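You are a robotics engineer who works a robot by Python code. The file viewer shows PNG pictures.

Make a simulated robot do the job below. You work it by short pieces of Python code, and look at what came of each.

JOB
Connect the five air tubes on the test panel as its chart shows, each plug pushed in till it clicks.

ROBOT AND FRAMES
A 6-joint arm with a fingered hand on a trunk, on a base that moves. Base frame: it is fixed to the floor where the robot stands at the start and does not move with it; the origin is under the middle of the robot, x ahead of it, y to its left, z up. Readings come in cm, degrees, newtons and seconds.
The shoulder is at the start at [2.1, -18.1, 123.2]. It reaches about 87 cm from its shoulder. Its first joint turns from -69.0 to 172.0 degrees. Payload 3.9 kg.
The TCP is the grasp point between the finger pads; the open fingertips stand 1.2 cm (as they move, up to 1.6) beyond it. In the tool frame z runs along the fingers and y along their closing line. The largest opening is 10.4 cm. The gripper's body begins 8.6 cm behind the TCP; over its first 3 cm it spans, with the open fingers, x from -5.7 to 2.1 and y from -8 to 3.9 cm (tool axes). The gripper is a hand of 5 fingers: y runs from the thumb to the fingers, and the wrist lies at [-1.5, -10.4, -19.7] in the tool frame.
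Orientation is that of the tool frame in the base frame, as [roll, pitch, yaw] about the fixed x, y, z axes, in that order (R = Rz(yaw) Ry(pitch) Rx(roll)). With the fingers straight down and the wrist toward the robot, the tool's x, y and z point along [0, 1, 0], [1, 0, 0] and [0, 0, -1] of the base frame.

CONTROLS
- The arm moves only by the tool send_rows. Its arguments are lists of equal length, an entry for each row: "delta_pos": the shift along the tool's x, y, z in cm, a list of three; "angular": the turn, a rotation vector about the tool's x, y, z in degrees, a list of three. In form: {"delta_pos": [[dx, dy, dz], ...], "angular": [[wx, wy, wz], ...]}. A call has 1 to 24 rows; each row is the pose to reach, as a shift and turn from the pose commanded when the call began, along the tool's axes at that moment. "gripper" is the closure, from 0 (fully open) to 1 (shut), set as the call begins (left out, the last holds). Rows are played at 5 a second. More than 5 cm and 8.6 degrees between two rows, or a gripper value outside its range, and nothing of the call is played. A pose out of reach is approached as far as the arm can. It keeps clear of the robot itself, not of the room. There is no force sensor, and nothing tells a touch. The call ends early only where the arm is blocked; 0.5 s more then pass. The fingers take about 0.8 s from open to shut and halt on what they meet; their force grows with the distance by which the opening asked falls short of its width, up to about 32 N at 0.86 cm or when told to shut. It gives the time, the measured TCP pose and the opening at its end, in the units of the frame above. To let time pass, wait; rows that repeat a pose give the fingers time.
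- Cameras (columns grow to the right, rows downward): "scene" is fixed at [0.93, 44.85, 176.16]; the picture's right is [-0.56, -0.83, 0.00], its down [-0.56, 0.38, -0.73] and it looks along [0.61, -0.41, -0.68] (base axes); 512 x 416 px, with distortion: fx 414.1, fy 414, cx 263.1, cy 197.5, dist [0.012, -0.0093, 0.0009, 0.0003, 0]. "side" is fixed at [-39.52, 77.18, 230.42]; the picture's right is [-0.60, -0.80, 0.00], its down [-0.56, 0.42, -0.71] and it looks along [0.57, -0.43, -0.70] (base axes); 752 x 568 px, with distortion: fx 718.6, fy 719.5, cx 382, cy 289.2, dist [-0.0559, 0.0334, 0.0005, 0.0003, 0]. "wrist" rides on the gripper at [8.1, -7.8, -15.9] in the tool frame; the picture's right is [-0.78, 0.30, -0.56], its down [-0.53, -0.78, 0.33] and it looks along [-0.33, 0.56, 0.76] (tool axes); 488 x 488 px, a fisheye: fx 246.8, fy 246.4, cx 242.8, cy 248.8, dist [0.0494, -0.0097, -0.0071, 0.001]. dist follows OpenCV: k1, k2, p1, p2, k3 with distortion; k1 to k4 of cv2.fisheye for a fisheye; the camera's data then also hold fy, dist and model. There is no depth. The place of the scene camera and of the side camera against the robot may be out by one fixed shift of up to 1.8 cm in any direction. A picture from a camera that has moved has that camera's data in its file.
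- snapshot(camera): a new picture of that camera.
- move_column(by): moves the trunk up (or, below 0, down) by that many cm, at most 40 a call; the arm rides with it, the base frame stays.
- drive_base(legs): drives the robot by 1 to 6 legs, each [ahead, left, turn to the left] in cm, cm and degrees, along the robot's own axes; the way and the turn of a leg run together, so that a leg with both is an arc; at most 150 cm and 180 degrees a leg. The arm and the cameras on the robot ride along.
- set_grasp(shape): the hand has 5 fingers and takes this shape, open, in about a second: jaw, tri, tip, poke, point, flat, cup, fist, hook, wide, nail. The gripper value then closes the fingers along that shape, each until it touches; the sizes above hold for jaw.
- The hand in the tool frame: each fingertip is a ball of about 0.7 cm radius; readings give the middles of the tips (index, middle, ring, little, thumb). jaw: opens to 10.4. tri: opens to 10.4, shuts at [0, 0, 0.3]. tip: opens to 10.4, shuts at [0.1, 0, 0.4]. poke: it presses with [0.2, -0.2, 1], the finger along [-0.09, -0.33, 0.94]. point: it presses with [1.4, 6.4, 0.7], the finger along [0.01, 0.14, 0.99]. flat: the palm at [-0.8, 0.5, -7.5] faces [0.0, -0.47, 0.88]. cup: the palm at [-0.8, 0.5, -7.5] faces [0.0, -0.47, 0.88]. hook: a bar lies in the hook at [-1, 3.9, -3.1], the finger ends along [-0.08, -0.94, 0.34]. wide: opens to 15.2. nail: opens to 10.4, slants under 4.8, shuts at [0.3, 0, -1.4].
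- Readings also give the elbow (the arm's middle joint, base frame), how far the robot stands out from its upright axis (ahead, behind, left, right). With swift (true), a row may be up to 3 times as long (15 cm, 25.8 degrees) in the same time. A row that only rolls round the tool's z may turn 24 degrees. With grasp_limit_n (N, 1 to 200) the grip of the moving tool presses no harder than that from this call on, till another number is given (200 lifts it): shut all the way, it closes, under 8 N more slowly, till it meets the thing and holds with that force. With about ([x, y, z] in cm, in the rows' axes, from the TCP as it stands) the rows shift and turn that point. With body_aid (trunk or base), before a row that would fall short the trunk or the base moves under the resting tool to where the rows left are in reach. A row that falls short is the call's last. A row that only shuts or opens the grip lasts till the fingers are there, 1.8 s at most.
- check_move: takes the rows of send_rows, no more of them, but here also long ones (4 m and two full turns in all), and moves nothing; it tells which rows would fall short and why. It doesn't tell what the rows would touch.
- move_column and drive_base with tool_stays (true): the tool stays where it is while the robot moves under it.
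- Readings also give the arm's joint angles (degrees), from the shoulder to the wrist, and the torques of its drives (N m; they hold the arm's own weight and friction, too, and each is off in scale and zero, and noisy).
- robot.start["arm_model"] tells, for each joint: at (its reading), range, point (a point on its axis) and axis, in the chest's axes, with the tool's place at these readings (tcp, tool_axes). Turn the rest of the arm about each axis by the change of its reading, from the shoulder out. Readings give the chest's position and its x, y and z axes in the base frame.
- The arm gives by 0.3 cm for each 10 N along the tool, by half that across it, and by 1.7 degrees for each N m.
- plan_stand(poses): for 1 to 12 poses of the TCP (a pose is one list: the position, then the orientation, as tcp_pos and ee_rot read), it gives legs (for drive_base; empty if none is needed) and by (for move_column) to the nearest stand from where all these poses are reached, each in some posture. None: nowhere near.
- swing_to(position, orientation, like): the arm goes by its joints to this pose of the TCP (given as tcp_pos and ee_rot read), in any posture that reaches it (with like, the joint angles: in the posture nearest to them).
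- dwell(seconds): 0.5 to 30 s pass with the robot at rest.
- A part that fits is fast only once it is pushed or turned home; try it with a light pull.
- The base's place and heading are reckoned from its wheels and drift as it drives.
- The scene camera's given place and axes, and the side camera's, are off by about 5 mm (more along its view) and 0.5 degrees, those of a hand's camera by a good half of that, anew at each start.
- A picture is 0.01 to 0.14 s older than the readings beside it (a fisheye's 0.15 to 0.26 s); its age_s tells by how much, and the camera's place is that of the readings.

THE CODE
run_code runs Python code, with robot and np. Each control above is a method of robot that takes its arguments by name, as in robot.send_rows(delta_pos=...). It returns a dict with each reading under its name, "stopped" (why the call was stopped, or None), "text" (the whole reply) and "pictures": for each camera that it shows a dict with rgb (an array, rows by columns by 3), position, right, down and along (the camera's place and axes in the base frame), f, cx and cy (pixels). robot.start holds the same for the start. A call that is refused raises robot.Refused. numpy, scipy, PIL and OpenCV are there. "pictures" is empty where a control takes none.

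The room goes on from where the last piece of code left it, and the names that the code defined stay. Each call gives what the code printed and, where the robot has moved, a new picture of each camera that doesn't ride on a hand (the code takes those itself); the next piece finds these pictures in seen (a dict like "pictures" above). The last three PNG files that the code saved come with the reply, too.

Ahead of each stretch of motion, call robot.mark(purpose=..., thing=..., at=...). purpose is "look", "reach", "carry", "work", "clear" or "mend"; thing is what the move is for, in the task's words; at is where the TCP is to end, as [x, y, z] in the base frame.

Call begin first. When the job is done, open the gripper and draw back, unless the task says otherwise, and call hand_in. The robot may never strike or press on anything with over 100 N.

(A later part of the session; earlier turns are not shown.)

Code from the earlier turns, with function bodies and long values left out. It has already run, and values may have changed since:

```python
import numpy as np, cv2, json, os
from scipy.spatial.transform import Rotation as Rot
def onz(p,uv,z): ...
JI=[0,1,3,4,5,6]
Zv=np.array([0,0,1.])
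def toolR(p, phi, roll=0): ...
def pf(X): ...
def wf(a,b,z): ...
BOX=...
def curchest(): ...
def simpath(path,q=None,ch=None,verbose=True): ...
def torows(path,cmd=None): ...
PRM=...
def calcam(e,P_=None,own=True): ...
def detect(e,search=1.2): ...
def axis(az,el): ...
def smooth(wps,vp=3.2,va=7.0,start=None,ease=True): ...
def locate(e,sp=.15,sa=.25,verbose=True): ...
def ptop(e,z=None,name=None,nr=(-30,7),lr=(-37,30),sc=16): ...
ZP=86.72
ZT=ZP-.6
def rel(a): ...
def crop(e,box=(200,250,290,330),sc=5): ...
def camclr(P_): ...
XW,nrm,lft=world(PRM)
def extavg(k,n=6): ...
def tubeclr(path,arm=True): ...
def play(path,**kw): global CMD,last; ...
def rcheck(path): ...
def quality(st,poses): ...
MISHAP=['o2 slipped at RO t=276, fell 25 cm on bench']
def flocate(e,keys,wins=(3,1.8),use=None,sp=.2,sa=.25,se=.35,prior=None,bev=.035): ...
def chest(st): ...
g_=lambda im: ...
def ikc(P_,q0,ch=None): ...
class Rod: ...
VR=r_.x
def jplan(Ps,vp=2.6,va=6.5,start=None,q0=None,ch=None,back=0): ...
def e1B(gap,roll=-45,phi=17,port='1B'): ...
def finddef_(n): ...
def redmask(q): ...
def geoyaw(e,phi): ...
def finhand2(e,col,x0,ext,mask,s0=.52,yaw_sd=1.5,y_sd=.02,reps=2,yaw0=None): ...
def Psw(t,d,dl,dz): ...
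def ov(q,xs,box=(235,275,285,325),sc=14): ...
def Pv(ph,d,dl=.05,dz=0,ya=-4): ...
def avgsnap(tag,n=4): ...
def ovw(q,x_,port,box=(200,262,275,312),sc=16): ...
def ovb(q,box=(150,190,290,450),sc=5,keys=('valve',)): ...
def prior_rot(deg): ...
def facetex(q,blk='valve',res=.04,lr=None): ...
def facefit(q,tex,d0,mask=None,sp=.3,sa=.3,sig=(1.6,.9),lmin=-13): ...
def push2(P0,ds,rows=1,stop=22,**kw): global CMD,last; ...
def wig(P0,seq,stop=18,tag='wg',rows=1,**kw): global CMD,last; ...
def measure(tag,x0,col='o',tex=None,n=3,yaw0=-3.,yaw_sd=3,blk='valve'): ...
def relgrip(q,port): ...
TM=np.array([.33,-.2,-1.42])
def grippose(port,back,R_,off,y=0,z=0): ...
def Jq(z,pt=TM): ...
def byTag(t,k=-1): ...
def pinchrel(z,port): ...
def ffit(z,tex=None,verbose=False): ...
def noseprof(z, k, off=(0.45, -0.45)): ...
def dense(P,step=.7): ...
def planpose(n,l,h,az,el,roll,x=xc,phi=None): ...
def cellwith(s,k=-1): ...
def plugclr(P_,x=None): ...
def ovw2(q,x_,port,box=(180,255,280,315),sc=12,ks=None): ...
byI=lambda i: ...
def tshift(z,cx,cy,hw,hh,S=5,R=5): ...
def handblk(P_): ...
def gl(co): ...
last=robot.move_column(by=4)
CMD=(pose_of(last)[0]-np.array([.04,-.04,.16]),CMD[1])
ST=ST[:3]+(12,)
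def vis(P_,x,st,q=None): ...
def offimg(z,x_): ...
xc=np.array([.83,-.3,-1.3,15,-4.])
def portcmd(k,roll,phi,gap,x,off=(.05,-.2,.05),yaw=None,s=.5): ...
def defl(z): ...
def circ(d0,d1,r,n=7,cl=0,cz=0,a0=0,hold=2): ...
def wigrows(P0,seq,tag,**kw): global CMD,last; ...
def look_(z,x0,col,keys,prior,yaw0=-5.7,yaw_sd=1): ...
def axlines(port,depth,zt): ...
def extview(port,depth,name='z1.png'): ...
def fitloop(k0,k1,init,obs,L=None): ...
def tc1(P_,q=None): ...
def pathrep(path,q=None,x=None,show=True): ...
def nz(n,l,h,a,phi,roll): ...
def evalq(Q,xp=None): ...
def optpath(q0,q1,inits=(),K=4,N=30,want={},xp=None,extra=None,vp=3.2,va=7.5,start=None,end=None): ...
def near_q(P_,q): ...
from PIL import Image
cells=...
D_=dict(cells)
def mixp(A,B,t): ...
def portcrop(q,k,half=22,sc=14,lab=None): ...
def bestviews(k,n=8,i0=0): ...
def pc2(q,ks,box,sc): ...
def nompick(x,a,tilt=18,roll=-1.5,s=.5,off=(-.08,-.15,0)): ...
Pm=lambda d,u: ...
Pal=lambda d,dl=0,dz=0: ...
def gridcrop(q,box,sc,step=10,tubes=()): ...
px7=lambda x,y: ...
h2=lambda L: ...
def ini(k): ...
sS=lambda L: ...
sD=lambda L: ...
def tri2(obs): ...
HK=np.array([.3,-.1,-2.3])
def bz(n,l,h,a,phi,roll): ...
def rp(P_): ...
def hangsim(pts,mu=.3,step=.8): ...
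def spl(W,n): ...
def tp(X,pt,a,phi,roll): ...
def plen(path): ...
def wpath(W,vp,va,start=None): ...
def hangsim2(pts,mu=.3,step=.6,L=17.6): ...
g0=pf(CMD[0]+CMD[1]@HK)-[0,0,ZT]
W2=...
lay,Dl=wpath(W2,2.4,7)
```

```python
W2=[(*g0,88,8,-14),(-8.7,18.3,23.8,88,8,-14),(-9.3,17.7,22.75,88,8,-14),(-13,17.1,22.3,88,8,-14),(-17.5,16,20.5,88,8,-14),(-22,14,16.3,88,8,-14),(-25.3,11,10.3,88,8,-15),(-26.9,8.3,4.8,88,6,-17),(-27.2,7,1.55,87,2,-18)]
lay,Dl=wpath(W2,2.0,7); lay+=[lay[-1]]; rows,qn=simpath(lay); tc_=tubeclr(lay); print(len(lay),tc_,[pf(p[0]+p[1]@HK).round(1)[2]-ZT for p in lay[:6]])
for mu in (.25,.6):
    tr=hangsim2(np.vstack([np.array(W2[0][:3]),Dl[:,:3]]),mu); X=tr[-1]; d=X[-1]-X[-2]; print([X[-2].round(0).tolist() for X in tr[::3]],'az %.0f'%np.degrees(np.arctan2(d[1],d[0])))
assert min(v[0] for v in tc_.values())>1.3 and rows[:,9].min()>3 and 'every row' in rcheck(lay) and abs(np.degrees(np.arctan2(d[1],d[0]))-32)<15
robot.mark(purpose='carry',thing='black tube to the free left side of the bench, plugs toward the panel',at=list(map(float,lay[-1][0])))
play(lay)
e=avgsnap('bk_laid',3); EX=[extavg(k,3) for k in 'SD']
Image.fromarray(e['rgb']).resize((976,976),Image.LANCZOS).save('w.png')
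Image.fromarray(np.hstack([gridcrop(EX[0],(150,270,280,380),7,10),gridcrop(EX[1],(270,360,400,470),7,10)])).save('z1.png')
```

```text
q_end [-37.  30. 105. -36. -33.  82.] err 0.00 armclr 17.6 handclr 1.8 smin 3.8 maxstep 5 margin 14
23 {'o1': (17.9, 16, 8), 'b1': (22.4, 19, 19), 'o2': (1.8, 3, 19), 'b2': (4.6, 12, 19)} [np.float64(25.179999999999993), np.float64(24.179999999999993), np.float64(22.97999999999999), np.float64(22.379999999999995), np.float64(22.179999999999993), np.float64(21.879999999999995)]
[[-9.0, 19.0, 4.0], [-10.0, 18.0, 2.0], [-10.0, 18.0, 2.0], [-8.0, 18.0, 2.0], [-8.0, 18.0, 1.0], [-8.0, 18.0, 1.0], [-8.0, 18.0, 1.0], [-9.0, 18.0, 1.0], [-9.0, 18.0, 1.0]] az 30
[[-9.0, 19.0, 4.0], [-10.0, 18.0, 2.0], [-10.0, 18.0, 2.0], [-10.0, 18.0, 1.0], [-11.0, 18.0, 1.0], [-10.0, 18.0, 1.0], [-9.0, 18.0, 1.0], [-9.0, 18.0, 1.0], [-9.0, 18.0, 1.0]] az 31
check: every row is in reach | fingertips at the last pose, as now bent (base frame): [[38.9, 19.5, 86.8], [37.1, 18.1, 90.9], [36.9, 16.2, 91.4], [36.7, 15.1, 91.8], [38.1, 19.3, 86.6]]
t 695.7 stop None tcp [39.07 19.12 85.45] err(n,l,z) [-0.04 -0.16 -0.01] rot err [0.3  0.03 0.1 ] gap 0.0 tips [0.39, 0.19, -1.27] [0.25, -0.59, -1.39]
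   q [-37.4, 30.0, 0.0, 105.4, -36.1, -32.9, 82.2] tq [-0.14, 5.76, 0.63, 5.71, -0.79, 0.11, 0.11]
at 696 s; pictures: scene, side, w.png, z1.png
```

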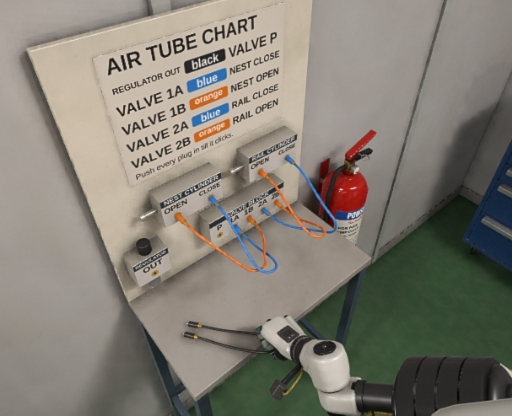

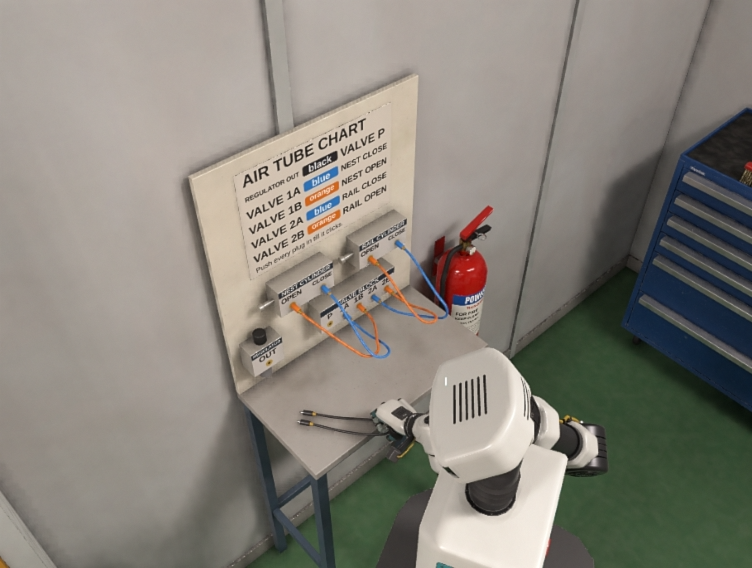

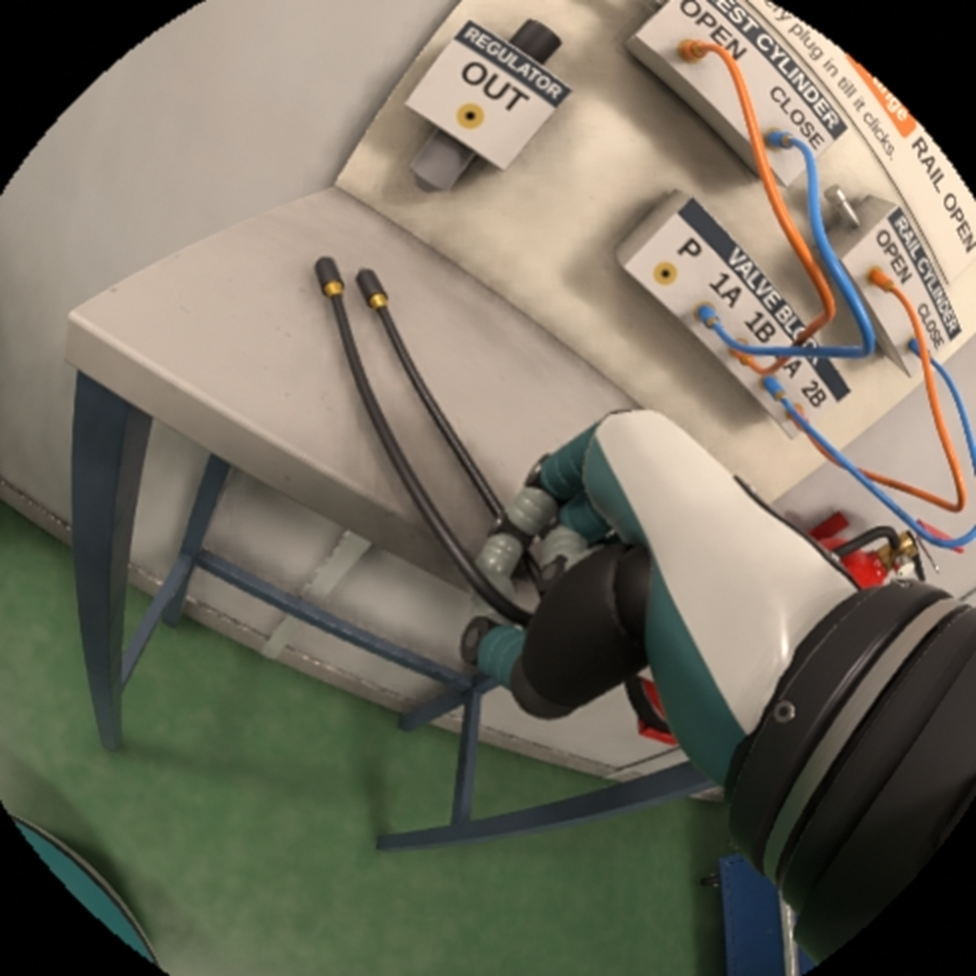

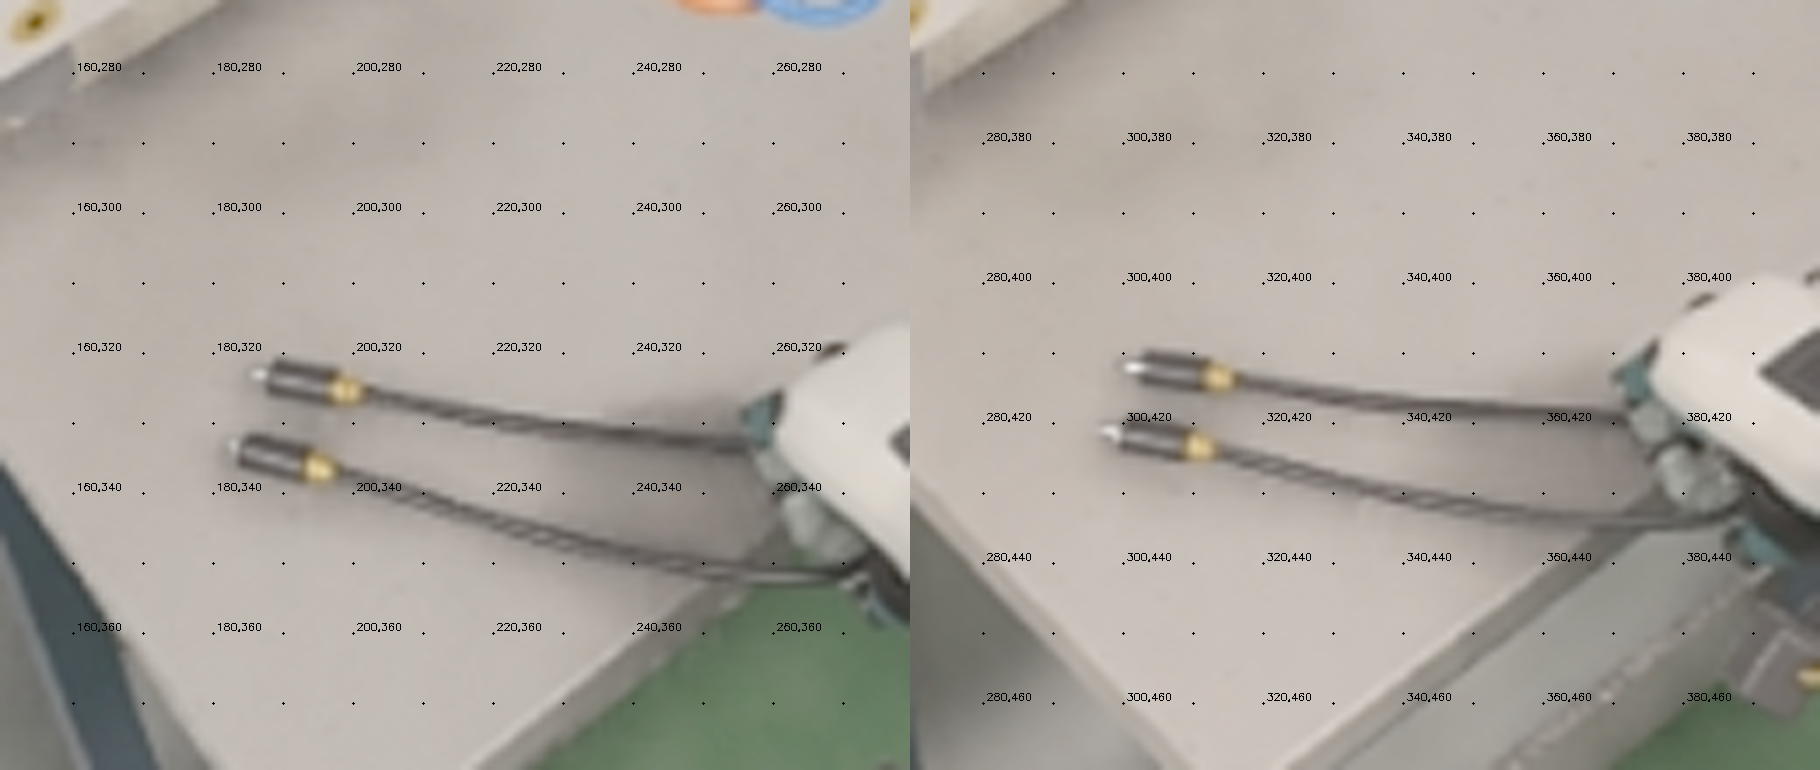

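```python
detect(e); locate(e,sp=.3); flocate(e,['reg','valve','nest'],prior=PRM[f"p{e['i']}"],sp=.3)
print(finddef_('View')[:200] if False else '')
for i,c in cells:
    if 'class View' in c and i<410: cv_=c
print(cv_[cv_.index('class View'):][:1500])
for nm,(a,b) in (('R',((188,323.2),(196.5,324.8))),('L',((183.6,333.6),(192.3,335.7)))):
    A,B=[pf(np.ravel(onz(calcam(EX[0]),np.array(u),ZP)))-[0,0,ZT] for u in (a,b)]; print(nm,((A+B)/2).round(2),'az %.0f'%np.degrees(np.arctan2(*(A-B)[[1,0]])))
for i in (301,302,323): print('###',i); print(D_[i][:1300])
Image.fromarray(g_(crop(e,(215,245,295,325),12))).save('z1.png')
```

```text
locate ['P', 'OUT'] res px 0.0 corr [-0.12 -0.11  0.02  0.09  0.   -0.07] hand-cmd(n,l,z) [-0.17 -0.25 -0.01] [0.39 0.03 0.03]
Traceback (most recent call last):
  File "code486", line 1, in <module>
    detect(e); locate(e,sp=.3); flocate(e,['reg','valve','nest'],prior=PRM[f"p{e['i']}"],sp=.3)
                                ~~~~~~~^^^^^^^^^^^^^^^^^^^^^^^^^^^^^^^^^^^^^^^^^^^^^^^^^^^^^^^^
  File "code233", line 53, in flocate
    E=np.vstack(rows); ids=np.array(ids); X=wfv(E[:,2:5]); X2=wfv(E[:,2:5]+.05*E[:,5:8]); dist=np.linalg.norm(E[:,2:5]-c,axis=1); ks=list(e.get('rings',{}))
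ValueError: need at least one array to concatenate
at 696 s; pictures: none, as the robot has not moved
```

```python
for i,c in cells:
    if 'class View' in c and i<410: cv_=c
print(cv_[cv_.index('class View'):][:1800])
for nm,(a,b) in (('R',((188,323.2),(196.5,324.8))),('L',((183.6,333.6),(192.3,335.7)))):
    A,B=[pf(np.ravel(onz(calcam(EX[0]),np.array(u),ZP)))-[0,0,ZT] for u in (a,b)]; print(nm,((A+B)/2).round(2),'az %.0f'%np.degrees(np.arctan2(*(A-B)[[1,0]])))
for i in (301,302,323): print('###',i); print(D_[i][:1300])
Image.fromarray(g_(crop(e,(215,245,295,325),12))).save('z1.png')
```

```text
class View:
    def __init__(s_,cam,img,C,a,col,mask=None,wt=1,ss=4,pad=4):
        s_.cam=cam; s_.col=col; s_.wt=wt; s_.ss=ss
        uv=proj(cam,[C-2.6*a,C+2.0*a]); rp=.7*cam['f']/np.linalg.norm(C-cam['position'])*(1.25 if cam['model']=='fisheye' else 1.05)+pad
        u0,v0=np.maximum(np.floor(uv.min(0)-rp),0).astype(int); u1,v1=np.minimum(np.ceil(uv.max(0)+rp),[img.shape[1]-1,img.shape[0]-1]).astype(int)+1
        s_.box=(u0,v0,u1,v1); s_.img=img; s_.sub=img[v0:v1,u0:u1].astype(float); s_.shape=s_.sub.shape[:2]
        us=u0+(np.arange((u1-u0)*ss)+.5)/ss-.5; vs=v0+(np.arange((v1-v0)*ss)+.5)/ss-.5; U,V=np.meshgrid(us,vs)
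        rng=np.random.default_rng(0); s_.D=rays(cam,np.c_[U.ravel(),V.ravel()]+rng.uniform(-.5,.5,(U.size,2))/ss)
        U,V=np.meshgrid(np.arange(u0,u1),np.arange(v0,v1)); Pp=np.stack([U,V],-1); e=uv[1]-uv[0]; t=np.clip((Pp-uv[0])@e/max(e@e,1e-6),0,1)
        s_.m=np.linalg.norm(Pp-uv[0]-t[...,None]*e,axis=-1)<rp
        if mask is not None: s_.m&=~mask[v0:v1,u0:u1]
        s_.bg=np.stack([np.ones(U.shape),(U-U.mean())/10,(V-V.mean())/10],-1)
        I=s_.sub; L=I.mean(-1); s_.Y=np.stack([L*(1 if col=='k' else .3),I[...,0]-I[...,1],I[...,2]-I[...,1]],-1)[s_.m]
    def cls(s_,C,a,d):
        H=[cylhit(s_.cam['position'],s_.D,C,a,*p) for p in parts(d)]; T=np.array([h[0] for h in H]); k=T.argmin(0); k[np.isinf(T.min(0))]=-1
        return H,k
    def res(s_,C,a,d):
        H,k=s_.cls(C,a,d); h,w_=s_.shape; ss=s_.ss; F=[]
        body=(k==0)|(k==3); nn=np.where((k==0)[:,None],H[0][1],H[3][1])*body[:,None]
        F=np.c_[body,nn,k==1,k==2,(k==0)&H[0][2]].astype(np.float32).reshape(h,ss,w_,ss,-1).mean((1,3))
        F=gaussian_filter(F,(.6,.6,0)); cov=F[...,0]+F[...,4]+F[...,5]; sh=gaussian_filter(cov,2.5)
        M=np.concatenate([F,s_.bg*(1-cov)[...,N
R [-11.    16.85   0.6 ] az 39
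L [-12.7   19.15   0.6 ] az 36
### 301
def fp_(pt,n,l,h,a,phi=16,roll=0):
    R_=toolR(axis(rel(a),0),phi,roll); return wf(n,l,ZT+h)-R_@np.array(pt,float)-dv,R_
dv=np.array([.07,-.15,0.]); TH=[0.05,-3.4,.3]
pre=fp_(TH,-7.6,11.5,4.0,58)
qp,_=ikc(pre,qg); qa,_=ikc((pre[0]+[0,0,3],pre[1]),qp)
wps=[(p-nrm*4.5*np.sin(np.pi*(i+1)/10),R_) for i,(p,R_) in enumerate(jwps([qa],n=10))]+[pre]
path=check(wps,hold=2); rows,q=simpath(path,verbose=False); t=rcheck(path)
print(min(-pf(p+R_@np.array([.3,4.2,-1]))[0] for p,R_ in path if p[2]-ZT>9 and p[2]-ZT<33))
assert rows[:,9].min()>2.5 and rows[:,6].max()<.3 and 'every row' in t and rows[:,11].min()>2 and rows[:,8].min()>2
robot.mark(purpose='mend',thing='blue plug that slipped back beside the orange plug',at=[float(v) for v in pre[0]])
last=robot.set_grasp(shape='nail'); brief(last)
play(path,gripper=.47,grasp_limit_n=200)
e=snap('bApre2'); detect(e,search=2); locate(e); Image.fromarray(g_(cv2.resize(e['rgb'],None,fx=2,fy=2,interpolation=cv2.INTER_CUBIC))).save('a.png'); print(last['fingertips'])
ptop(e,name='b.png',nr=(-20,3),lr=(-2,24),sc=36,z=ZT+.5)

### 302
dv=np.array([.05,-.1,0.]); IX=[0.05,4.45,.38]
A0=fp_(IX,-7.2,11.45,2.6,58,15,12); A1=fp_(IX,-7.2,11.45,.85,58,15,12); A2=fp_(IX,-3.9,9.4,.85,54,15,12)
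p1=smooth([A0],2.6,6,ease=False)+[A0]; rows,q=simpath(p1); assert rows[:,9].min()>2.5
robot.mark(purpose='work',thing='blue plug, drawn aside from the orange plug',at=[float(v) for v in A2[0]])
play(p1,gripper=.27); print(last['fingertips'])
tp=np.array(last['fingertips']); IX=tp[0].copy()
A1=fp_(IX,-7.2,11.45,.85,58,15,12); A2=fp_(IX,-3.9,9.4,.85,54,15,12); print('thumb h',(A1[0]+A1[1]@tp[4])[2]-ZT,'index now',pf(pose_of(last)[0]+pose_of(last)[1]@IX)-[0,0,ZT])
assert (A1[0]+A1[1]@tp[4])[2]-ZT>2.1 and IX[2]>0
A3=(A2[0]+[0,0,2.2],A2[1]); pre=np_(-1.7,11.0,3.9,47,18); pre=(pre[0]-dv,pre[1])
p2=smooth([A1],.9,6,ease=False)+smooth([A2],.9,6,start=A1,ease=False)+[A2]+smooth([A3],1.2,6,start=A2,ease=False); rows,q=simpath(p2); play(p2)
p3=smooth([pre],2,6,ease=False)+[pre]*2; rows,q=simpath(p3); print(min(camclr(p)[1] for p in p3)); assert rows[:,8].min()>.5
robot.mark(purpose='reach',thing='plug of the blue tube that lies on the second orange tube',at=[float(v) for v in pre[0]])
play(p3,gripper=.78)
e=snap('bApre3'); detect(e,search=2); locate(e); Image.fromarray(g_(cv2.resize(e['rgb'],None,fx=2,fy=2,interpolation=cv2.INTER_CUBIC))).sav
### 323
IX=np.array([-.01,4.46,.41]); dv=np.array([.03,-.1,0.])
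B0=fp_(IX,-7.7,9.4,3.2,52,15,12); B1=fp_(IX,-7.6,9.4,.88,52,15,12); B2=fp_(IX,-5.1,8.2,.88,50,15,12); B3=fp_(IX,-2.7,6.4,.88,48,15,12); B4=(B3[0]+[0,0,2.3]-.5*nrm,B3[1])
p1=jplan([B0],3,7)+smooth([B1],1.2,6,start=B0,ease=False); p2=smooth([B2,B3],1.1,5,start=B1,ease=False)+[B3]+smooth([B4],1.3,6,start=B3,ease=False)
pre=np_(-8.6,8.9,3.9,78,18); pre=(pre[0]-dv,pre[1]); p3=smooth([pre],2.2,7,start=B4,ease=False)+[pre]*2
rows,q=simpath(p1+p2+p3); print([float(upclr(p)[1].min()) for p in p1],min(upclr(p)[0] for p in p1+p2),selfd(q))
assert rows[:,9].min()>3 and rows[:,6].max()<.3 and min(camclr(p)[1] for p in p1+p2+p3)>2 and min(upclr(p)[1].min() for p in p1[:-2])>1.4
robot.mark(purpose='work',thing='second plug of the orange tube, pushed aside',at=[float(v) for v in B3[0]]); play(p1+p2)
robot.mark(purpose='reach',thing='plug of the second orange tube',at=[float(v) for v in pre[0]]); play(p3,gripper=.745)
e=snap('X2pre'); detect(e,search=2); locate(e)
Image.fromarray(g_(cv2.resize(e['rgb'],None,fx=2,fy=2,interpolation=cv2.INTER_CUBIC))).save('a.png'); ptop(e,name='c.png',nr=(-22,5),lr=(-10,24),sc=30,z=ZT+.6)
at 696 s; pictures: z1.png
```

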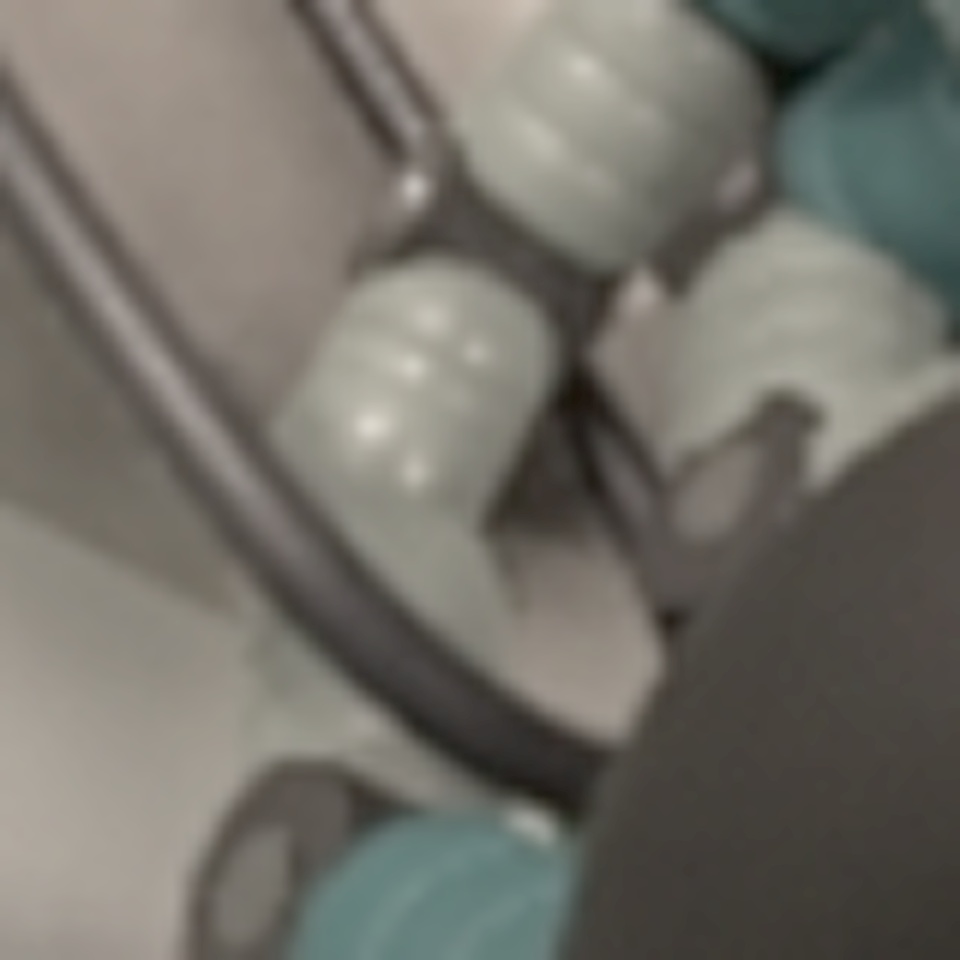

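```python
TH=np.array([.05,-3.4,.3]); dv=-.15*nrm-.2*lft
def fp2(pt,n,l,h,a,phi=15,roll=-8):
    R_=toolR(axis(rel(a),0),phi,roll); return wf(n,l,ZT+h)-R_@np.array(pt,float)-dv,R_
Hov=fp2(TH,-13.9,16.4,3.3,36)
R1=(CMD[0]+1.5*Zv+.3*nrm,CMD[1]); R2=(CMD[0]+2.2*Zv+.4*nrm,CMD[1]); R3=(CMD[0]+6.2*Zv+1.0*nrm,CMD[1])
q3,_=ikc(R3,last['joint angles']); pth=[R2,R2]+smooth([R3],1.6,7,start=R2,ease=False)+jplan([fp2(TH,-22,12,5.2,58,10,-12),Hov],3.0,7.5,start=R3,q0=q3)+[Hov]*3
rows,qn=simpath([R1]+pth); print(tubeclr(pth)); IXo=np.array([.05,3.4,.3])
print([(round(float((p[0]+p[1]@TH)[2]-ZT),1),round(float((p[0]+p[1]@IXo)[2]-ZT),1),round(float(pf(p[0]+p[1]@TH)[0]),0)) for p in [R1]+pth])
assert rows[:,9].min()>3 and min(v[0] for v in tubeclr(pth).values())>2 and 'every row' in rcheck([R1]+pth)
robot.mark(purpose='clear',thing='black tube, laid on the bench',at=list(map(float,R3[0])))
play([mixp(CMD,R1,.6),R1],gripper=.76,grasp_limit_n=200)
robot.mark(purpose='reach',thing='black plug for VALVE P, to slide it off its partner',at=list(map(float,Hov[0])))
play(pth,gripper=.47)
e=avgsnap('bk_hov',3); detect(e); locate(e,sp=.3); flocate(e,['reg','valve'],prior=PRM[f"p{e['i']}"],sp=.3); print(e['tips'][[0,4]])
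Image.fromarray(e['rgb']).resize((976,976),Image.LANCZOS).save('w.png')
```

```text
q_end [  7.  10.  88. -33. -74.  89.] err 0.00 armclr 12.2 handclr 3.0 smin 4.4 maxstep 7 margin 25
{'o1': (15.4, 7, 8), 'b1': (19.6, 7, 19), 'o2': (3.1, 8, 7), 'b2': (3.7, 8, 7)}
[(-0.5, 1.6, -29.0), (0.2, 2.3, -29.0), (0.2, 2.3, -29.0), (1.5, 3.6, -29.0), (2.9, 5.0, -29.0), (4.2, 6.3, -28.0), (4.3, 6.4, -28.0), (4.4, 6.6, -27.0), (4.6, 6.8, -25.0), (4.8, 6.8, -24.0), (4.9, 6.6, -22.0), (4.7, 6.1, -21.0), (4.1, 5.3, -18.0), (3.5, 4.7, -16.0), (3.3, 4.3, -14.0), (3.3, 4.2, -14.0), (3.3, 4.2, -14.0), (3.3, 4.2, -14.0), (3.3, 4.2, -14.0)]
check: every row is in reach | fingertips at the last pose, as now bent (base frame): [[52.9, 27.7, 91.5], [50.4, 27.0, 95.5], [48.8, 25.8, 95.6], [47.9, 25.1, 95.8], [52.1, 28.2, 91.4]]
t 698.8 stop None tcp [39.46 19.26 87.02] err(n,l,z) [ 0.06 -0.06  0.06] rot err [ 0.29  0.13 -0.  ] gap 2.56 tips [0.22, 1.94, -1.5] [0.25, -2.21, -1.36]
   q [-38.2, 32.0, 0.0, 108.4, -33.4, -35.3, 81.2] tq [-0.27, 6.54, 1.0, 6.28, -0.83, -0.03, 0.1]
t 703.3 stop None tcp [52.82 27.8  90.15] err(n,l,z) [ 0.03 -0.06  0.02] rot err [ 0.09 -0.12 -0.13] gap 5.58 tips [-0.05, 3.45, -0.77] [0.0, -3.54, -0.91]
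   q [6.3, 10.1, 0.0, 88.9, -33.0, -74.7, 88.4] tq [9.5, 4.6, 0.88, 7.42, -1.27, 0.16, 0.05]
locate ['P', 'OUT'] res px 0.0 corr [ 0.   -0.1  -0.2  -0.05  0.03  0.05] hand-cmd(n,l,z) [ 0.03 -0.17 -0.17] [ 0.04 -0.09 -0.07]
flocate n 68 corr [ 0.04 -0.08 -0.2  -0.14  0.11 -0.  ] hand-cmd [ 0.03 -0.17 -0.16] sd [0.05 0.03 0.06]
[[-0.05  3.45 -0.77]
 [ 0.   -3.54 -0.91]]
at 703 s; pictures: scene, side, w.png
```

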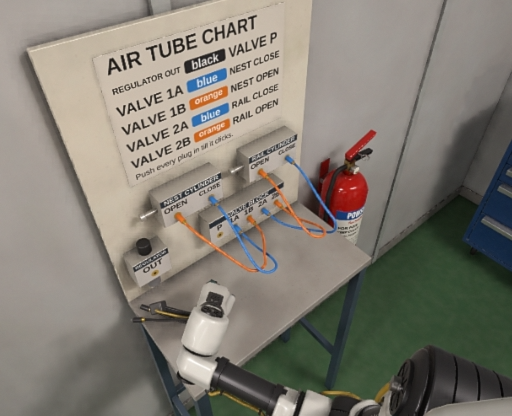

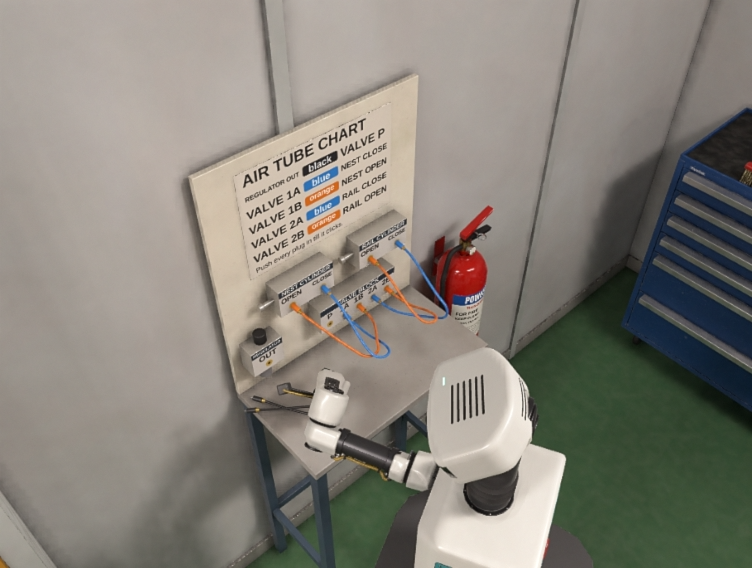

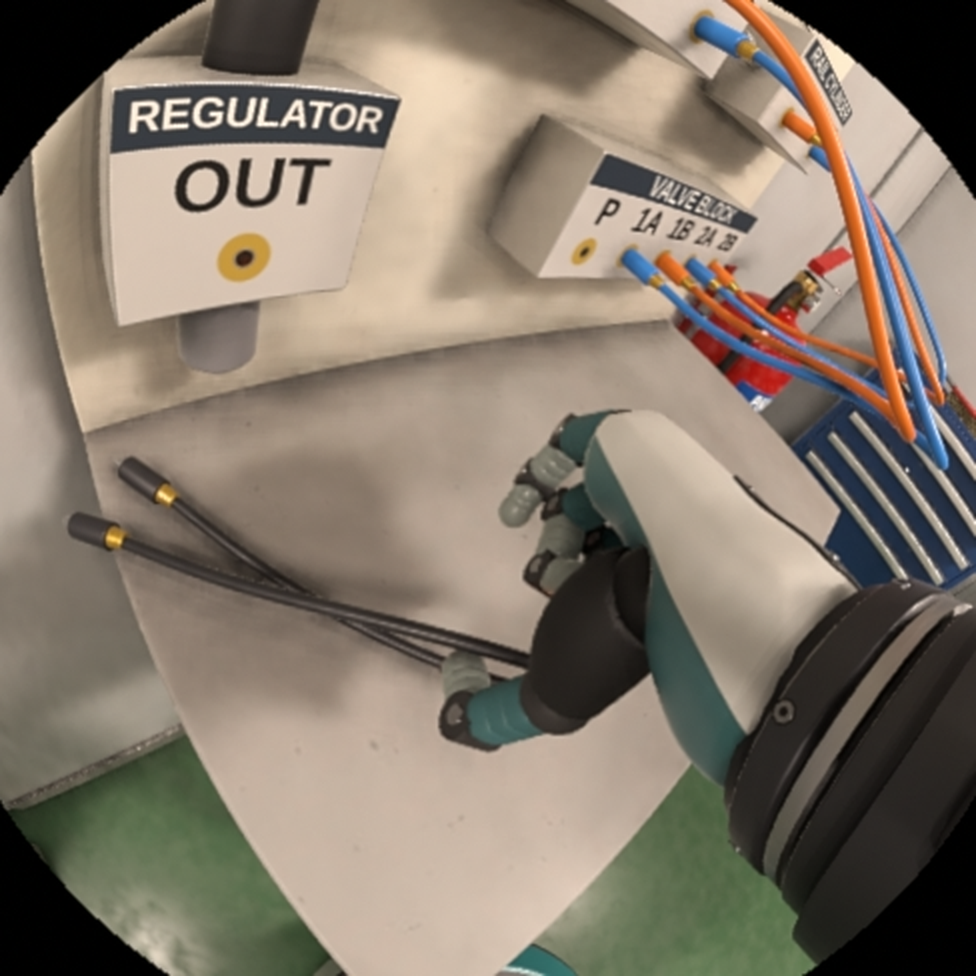

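```python
MISHAP.append('black tube stayed on the thumb at release and was pushed ~13 cm, one plug overhung the left edge')
EX=[extavg(k,6) for k in 'SD']; e2=avgsnap('bk_hov2',3); PRM[f"p{e2['i']}"]=PRM[f"p{e['i']}"].copy()
Image.fromarray(np.hstack([gridcrop(EX[0],(125,270,255,380),7,10),gridcrop(EX[1],(240,360,370,470),7,10)])).save('z1.png')
Image.fromarray(gridcrop(e2,(130,270,330,400),8,10)).save('z2.png')
ptop(e2,name='z3.png',nr=(-28,6),lr=(2,32),sc=28,z=ZT+.4)
```

```text
at 703 s; pictures: z1.png, z2.png, z3.png
```

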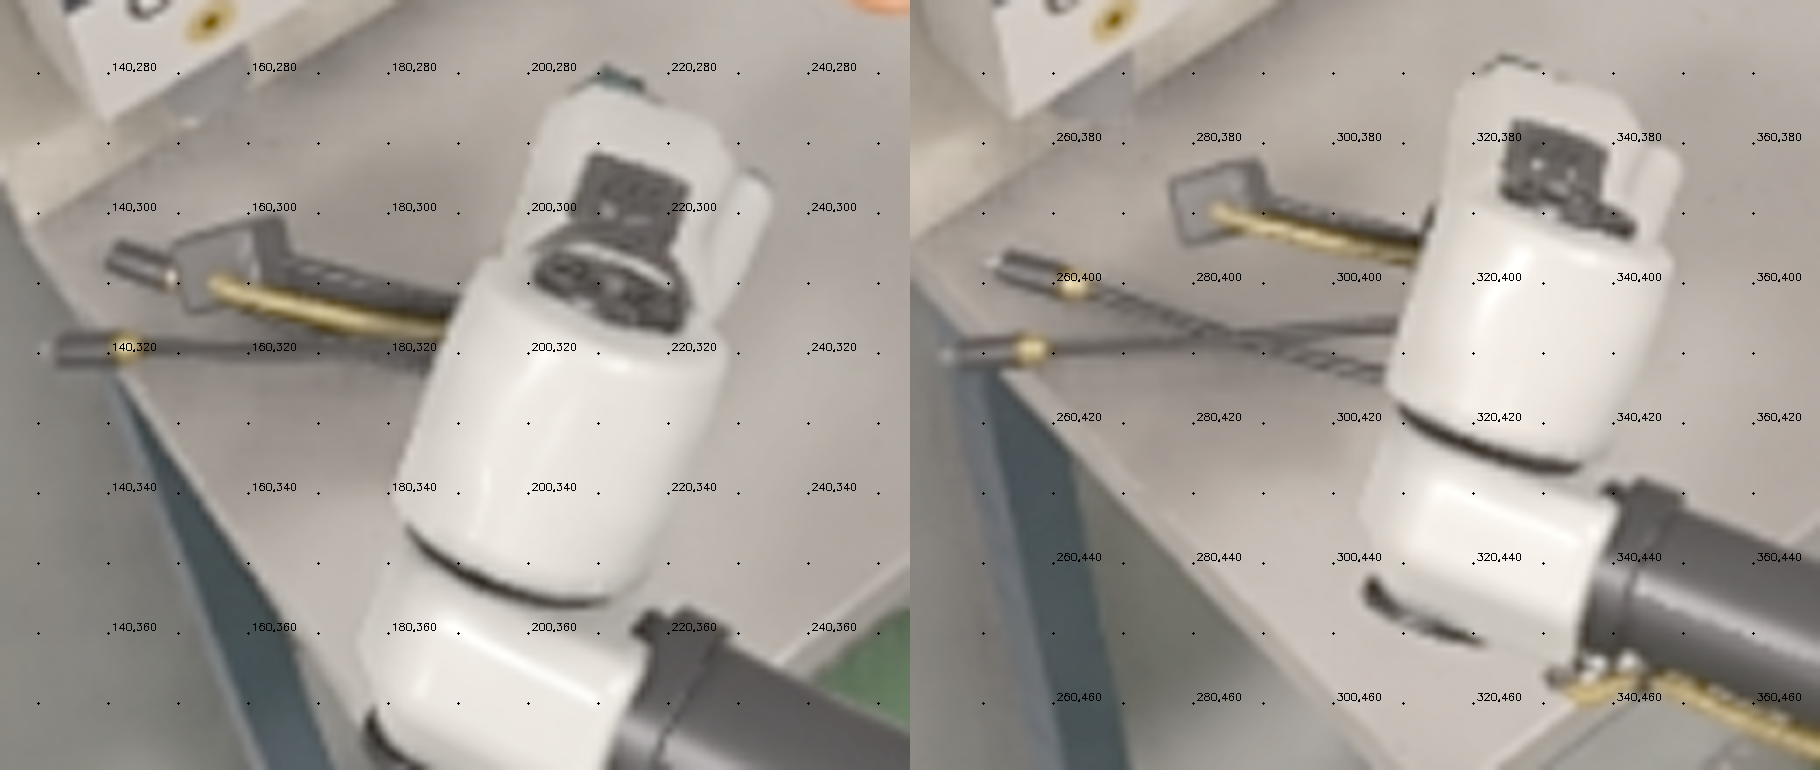

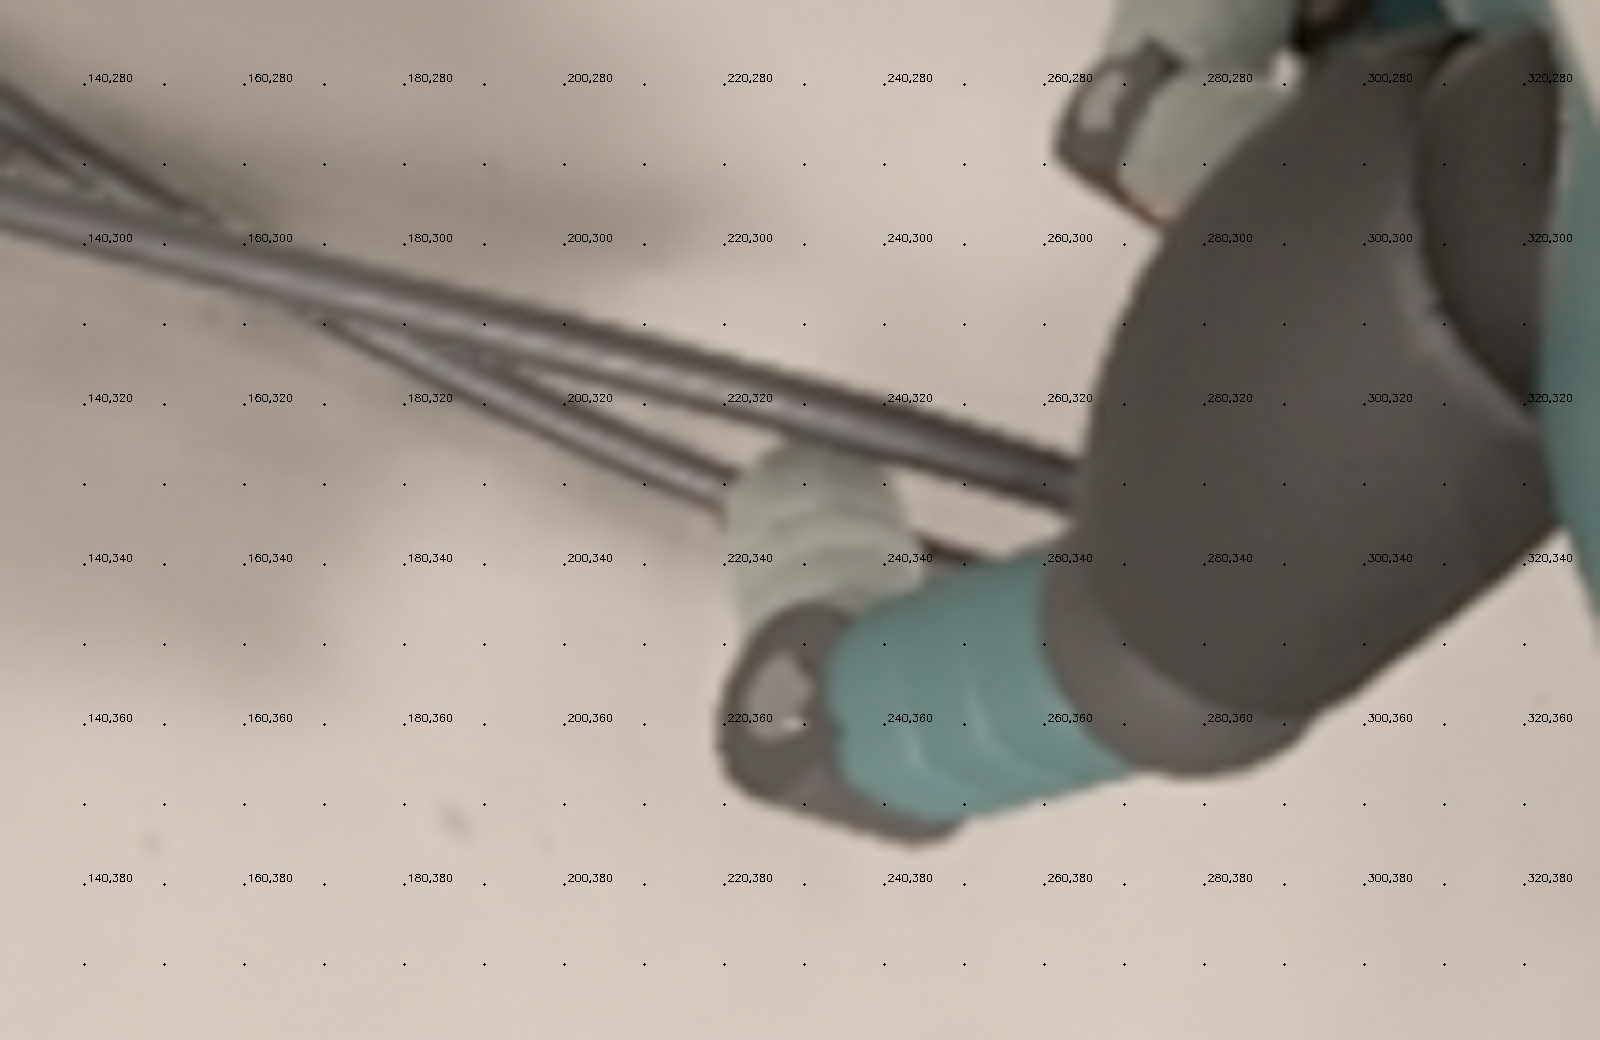

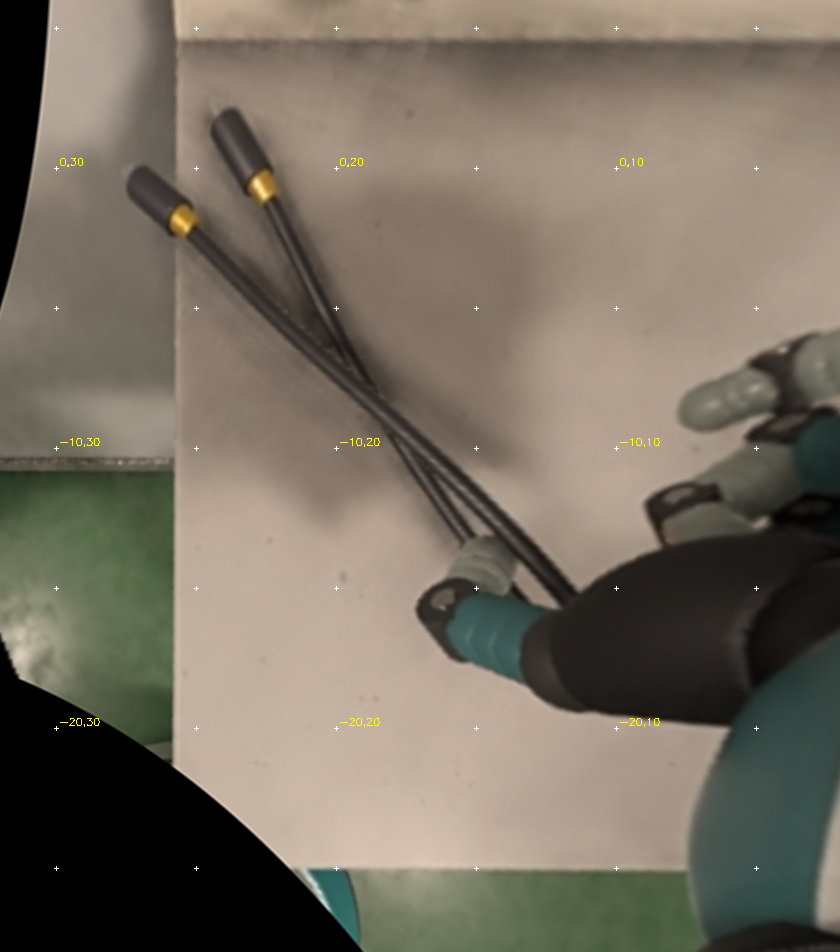

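```python
robot.mark(purpose='mend',thing='black tube that stayed on the thumb: draw it back from the bench edge',at=list(map(float,bz(-27,7,3.9,86,10,0)[0])))
Pq=(CMD[0]-.7*Zv-.9*CMD[1][:,1],CMD[1]); print('nails h',(Pq[0]+Pq[1]@TM)[2]-ZT)
play([mixp(CMD,Pq,.6),Pq,Pq,Pq],gripper=1.0,grasp_limit_n=8)
e=avgsnap('bk_cage2',2); print(e['tips'][[0,4]],pf(CMD[0]+CMD[1]@HK)-[0,0,ZT])
Image.fromarray(e['rgb']).resize((976,976),Image.LANCZOS).save('w.png'); Image.fromarray(g_(crop(e,(170,250,300,350),8))).save('z1.png')
```

```text
nails h 4.595886142932159
t 704.5 stop None tcp [52.12 28.31 89.29] err(n,l,z) [-0.09 -0.2  -0.01] rot err [ 0.02 -0.05 -0.13] gap 2.9 tips [0.3, 1.88, -1.44] [0.21, -2.4, -1.58]
   q [5.8, 8.6, 0.0, 88.0, -34.7, -73.8, 89.2] tq [9.7, 3.61, 0.64, 7.3, -1.38, 0.16, 0.12]
[[ 0.3   1.88 -1.44]
 [ 0.21 -2.4  -1.58]] [-12.79  14.59   5.44]
at 704 s; pictures: scene, side, w.png, z1.png
```

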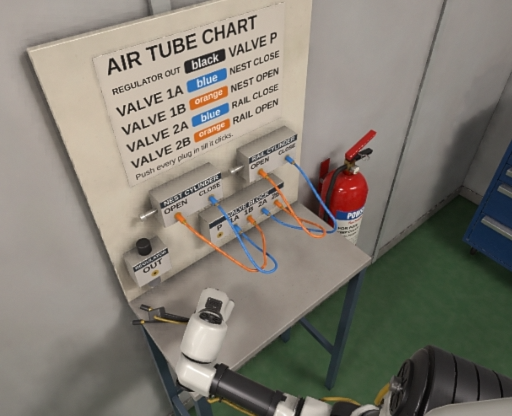

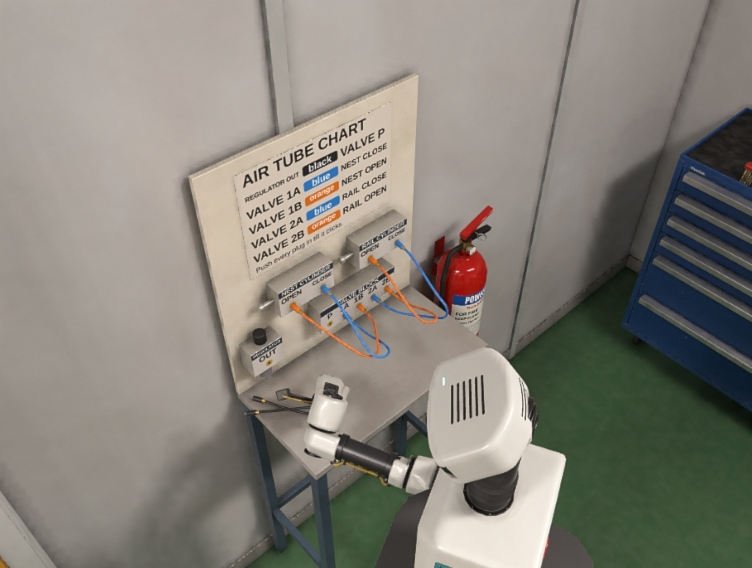

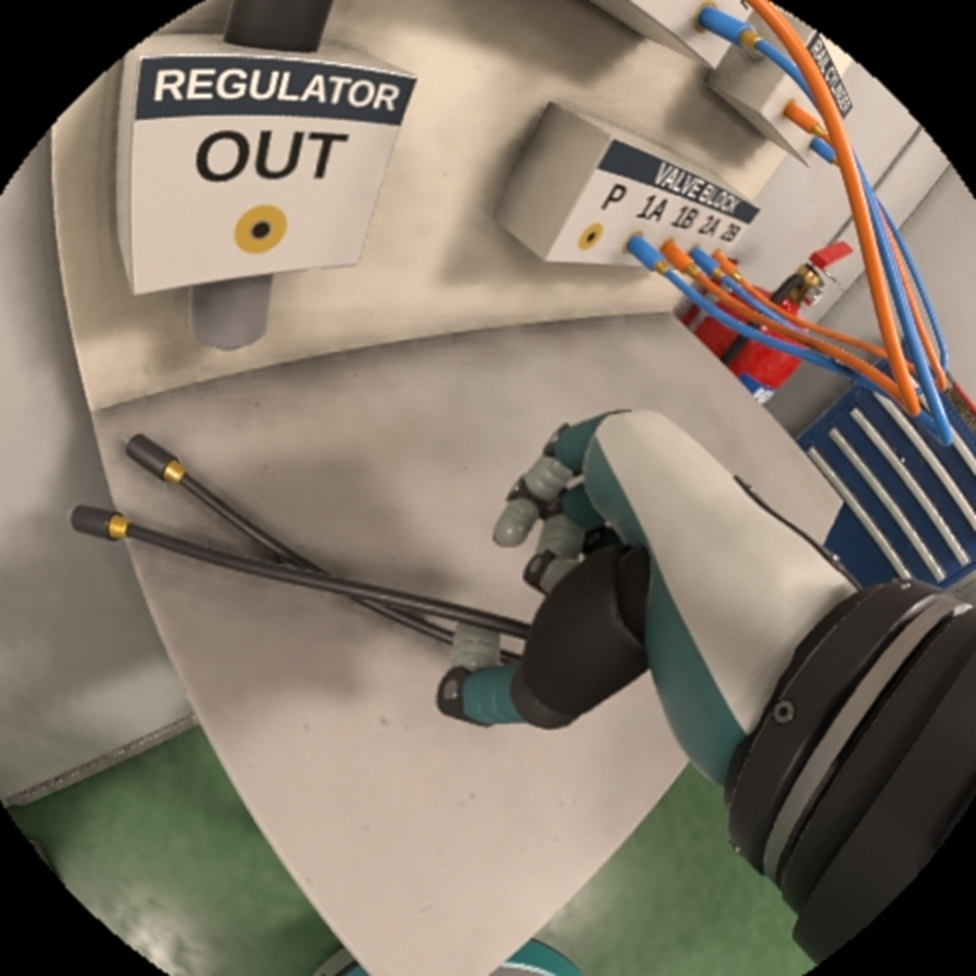

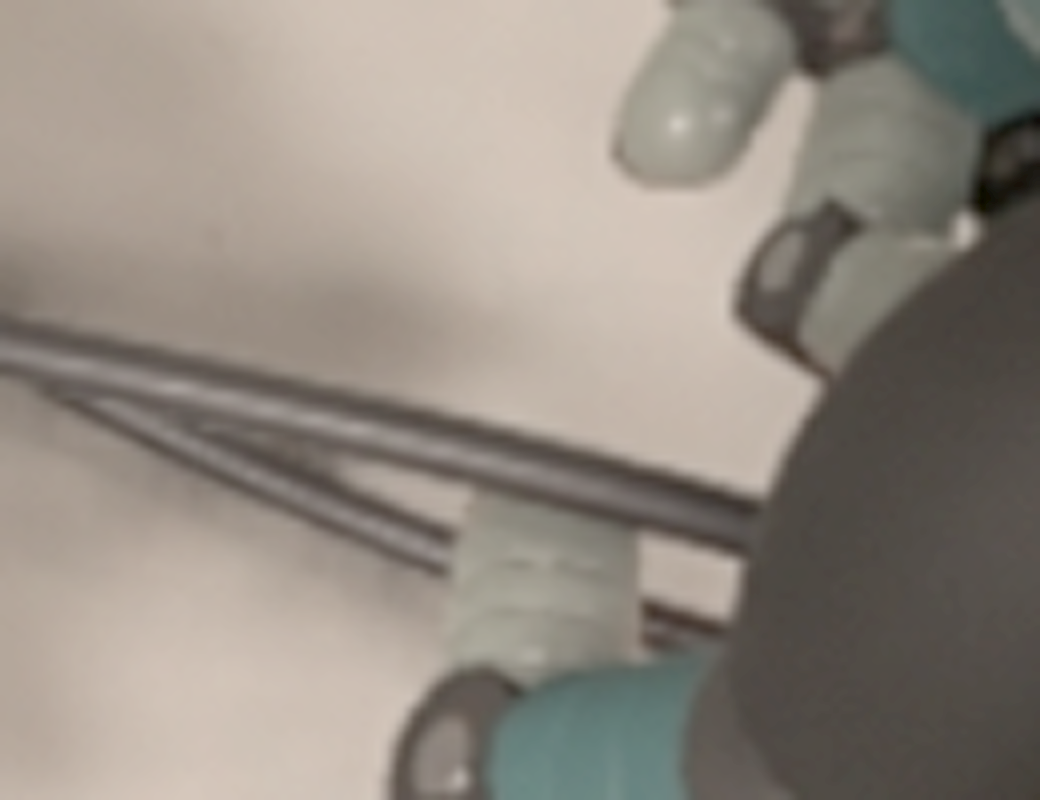

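```python
e=avgsnap('bk_cage3',2); print(e['tips'][[0,4]])
Image.fromarray(g_(crop(e,(170,230,300,340),8))).save('z1.png')
g0=pf(CMD[0]+CMD[1]@HK)-[0,0,ZT]
W3=[(*g0,36,15,-8),(-18,12,4.8,48,13,-8),(-23.3,9.5,4.3,68,11,-6),(-26.6,7.4,3.9,85,10,-2)]
back,Dl=wpath(W3,2.0,6); back+=[back[-1]]; rows,qn=pathrep(back)
```

```text
[[ 0.3   1.88 -1.44]
 [ 0.21 -2.4  -1.58]]
q_end [-38.  44. 115.   1. -44.  73.] err 0.00 armclr 11.4 handclr 2.5 smin 5.5 maxstep 6 margin 28
[-13.   14.5   4.5] [40.8 -0.7 -8. ] smin 9.7 (7.1, 'o2', 4) (10.8, 'reg') cam 14.4 self 12
[-14.   13.8   4.4] [43.1 -1.1 -8. ] smin 9.6 (6.8, 'o2', 4) (11.8, 'reg') cam 15.7 self 12
[-15.6  13.1   4.2] [46.4 -1.7 -8. ] smin 9.4 (6.6, 'o2', 4) (13.3, 'reg') cam 17.6 self 12
[-17.2  12.3   4. ] [50.5 -2.3 -7.9] smin 9.3 (6.5, 'o2', 4) (14.8, 'reg') cam 17.5 self 12
[-18.9  11.5   3.8] [55.4 -3.  -7.6] smin 9.1 (6.6, 'o2', 4) (15.9, 'valve') cam 17.3 self 11
[-20.5  10.8   3.6] [60.8 -3.5 -7.2] smin 9.0 (6.7, 'o2', 7) (17.0, 'valve') cam 17.2 self 11
[-21.9  10.1   3.5] [66.5 -4.  -6.5] smin 8.9 (6.8, 'o2', 7) (18.1, 'valve') cam 17.5 self 11
[-23.2   9.5   3.4] [72.2 -4.4 -5.6] smin 8.3 (7.0, 'o2', 7) (19.0, 'valve') cam 17.9 self 11
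[-24.4   8.8   3.2] [77.9 -4.7 -4.4] smin 7.4 (7.2, 'b2', 4) (19.9, 'valve') cam 18.6 self 11
[-25.5   8.1   3.1] [83.4 -5.  -3.1] smin 6.5 (7.2, 'b2', 4) (20.6, 'plug1A') cam 19.2 self 11
[-26.3   7.6   3. ] [87.4 -5.1 -2. ] smin 5.8 (7.3, 'b2', 4) (21.0, 'plug1A') cam 19.7 self 11
[-26.5   7.5   3. ] [88.8 -5.1 -1.7] smin 5.5 (7.3, 'b2', 4) (21.1, 'plug1A') cam 19.9 self 11
[-26.5   7.5   3. ] [88.8 -5.1 -1.7] smin 5.5 (7.3, 'b2', 4) (21.1, 'plug1A') cam 19.9 self 11
at 707 s; pictures: z1.png
```

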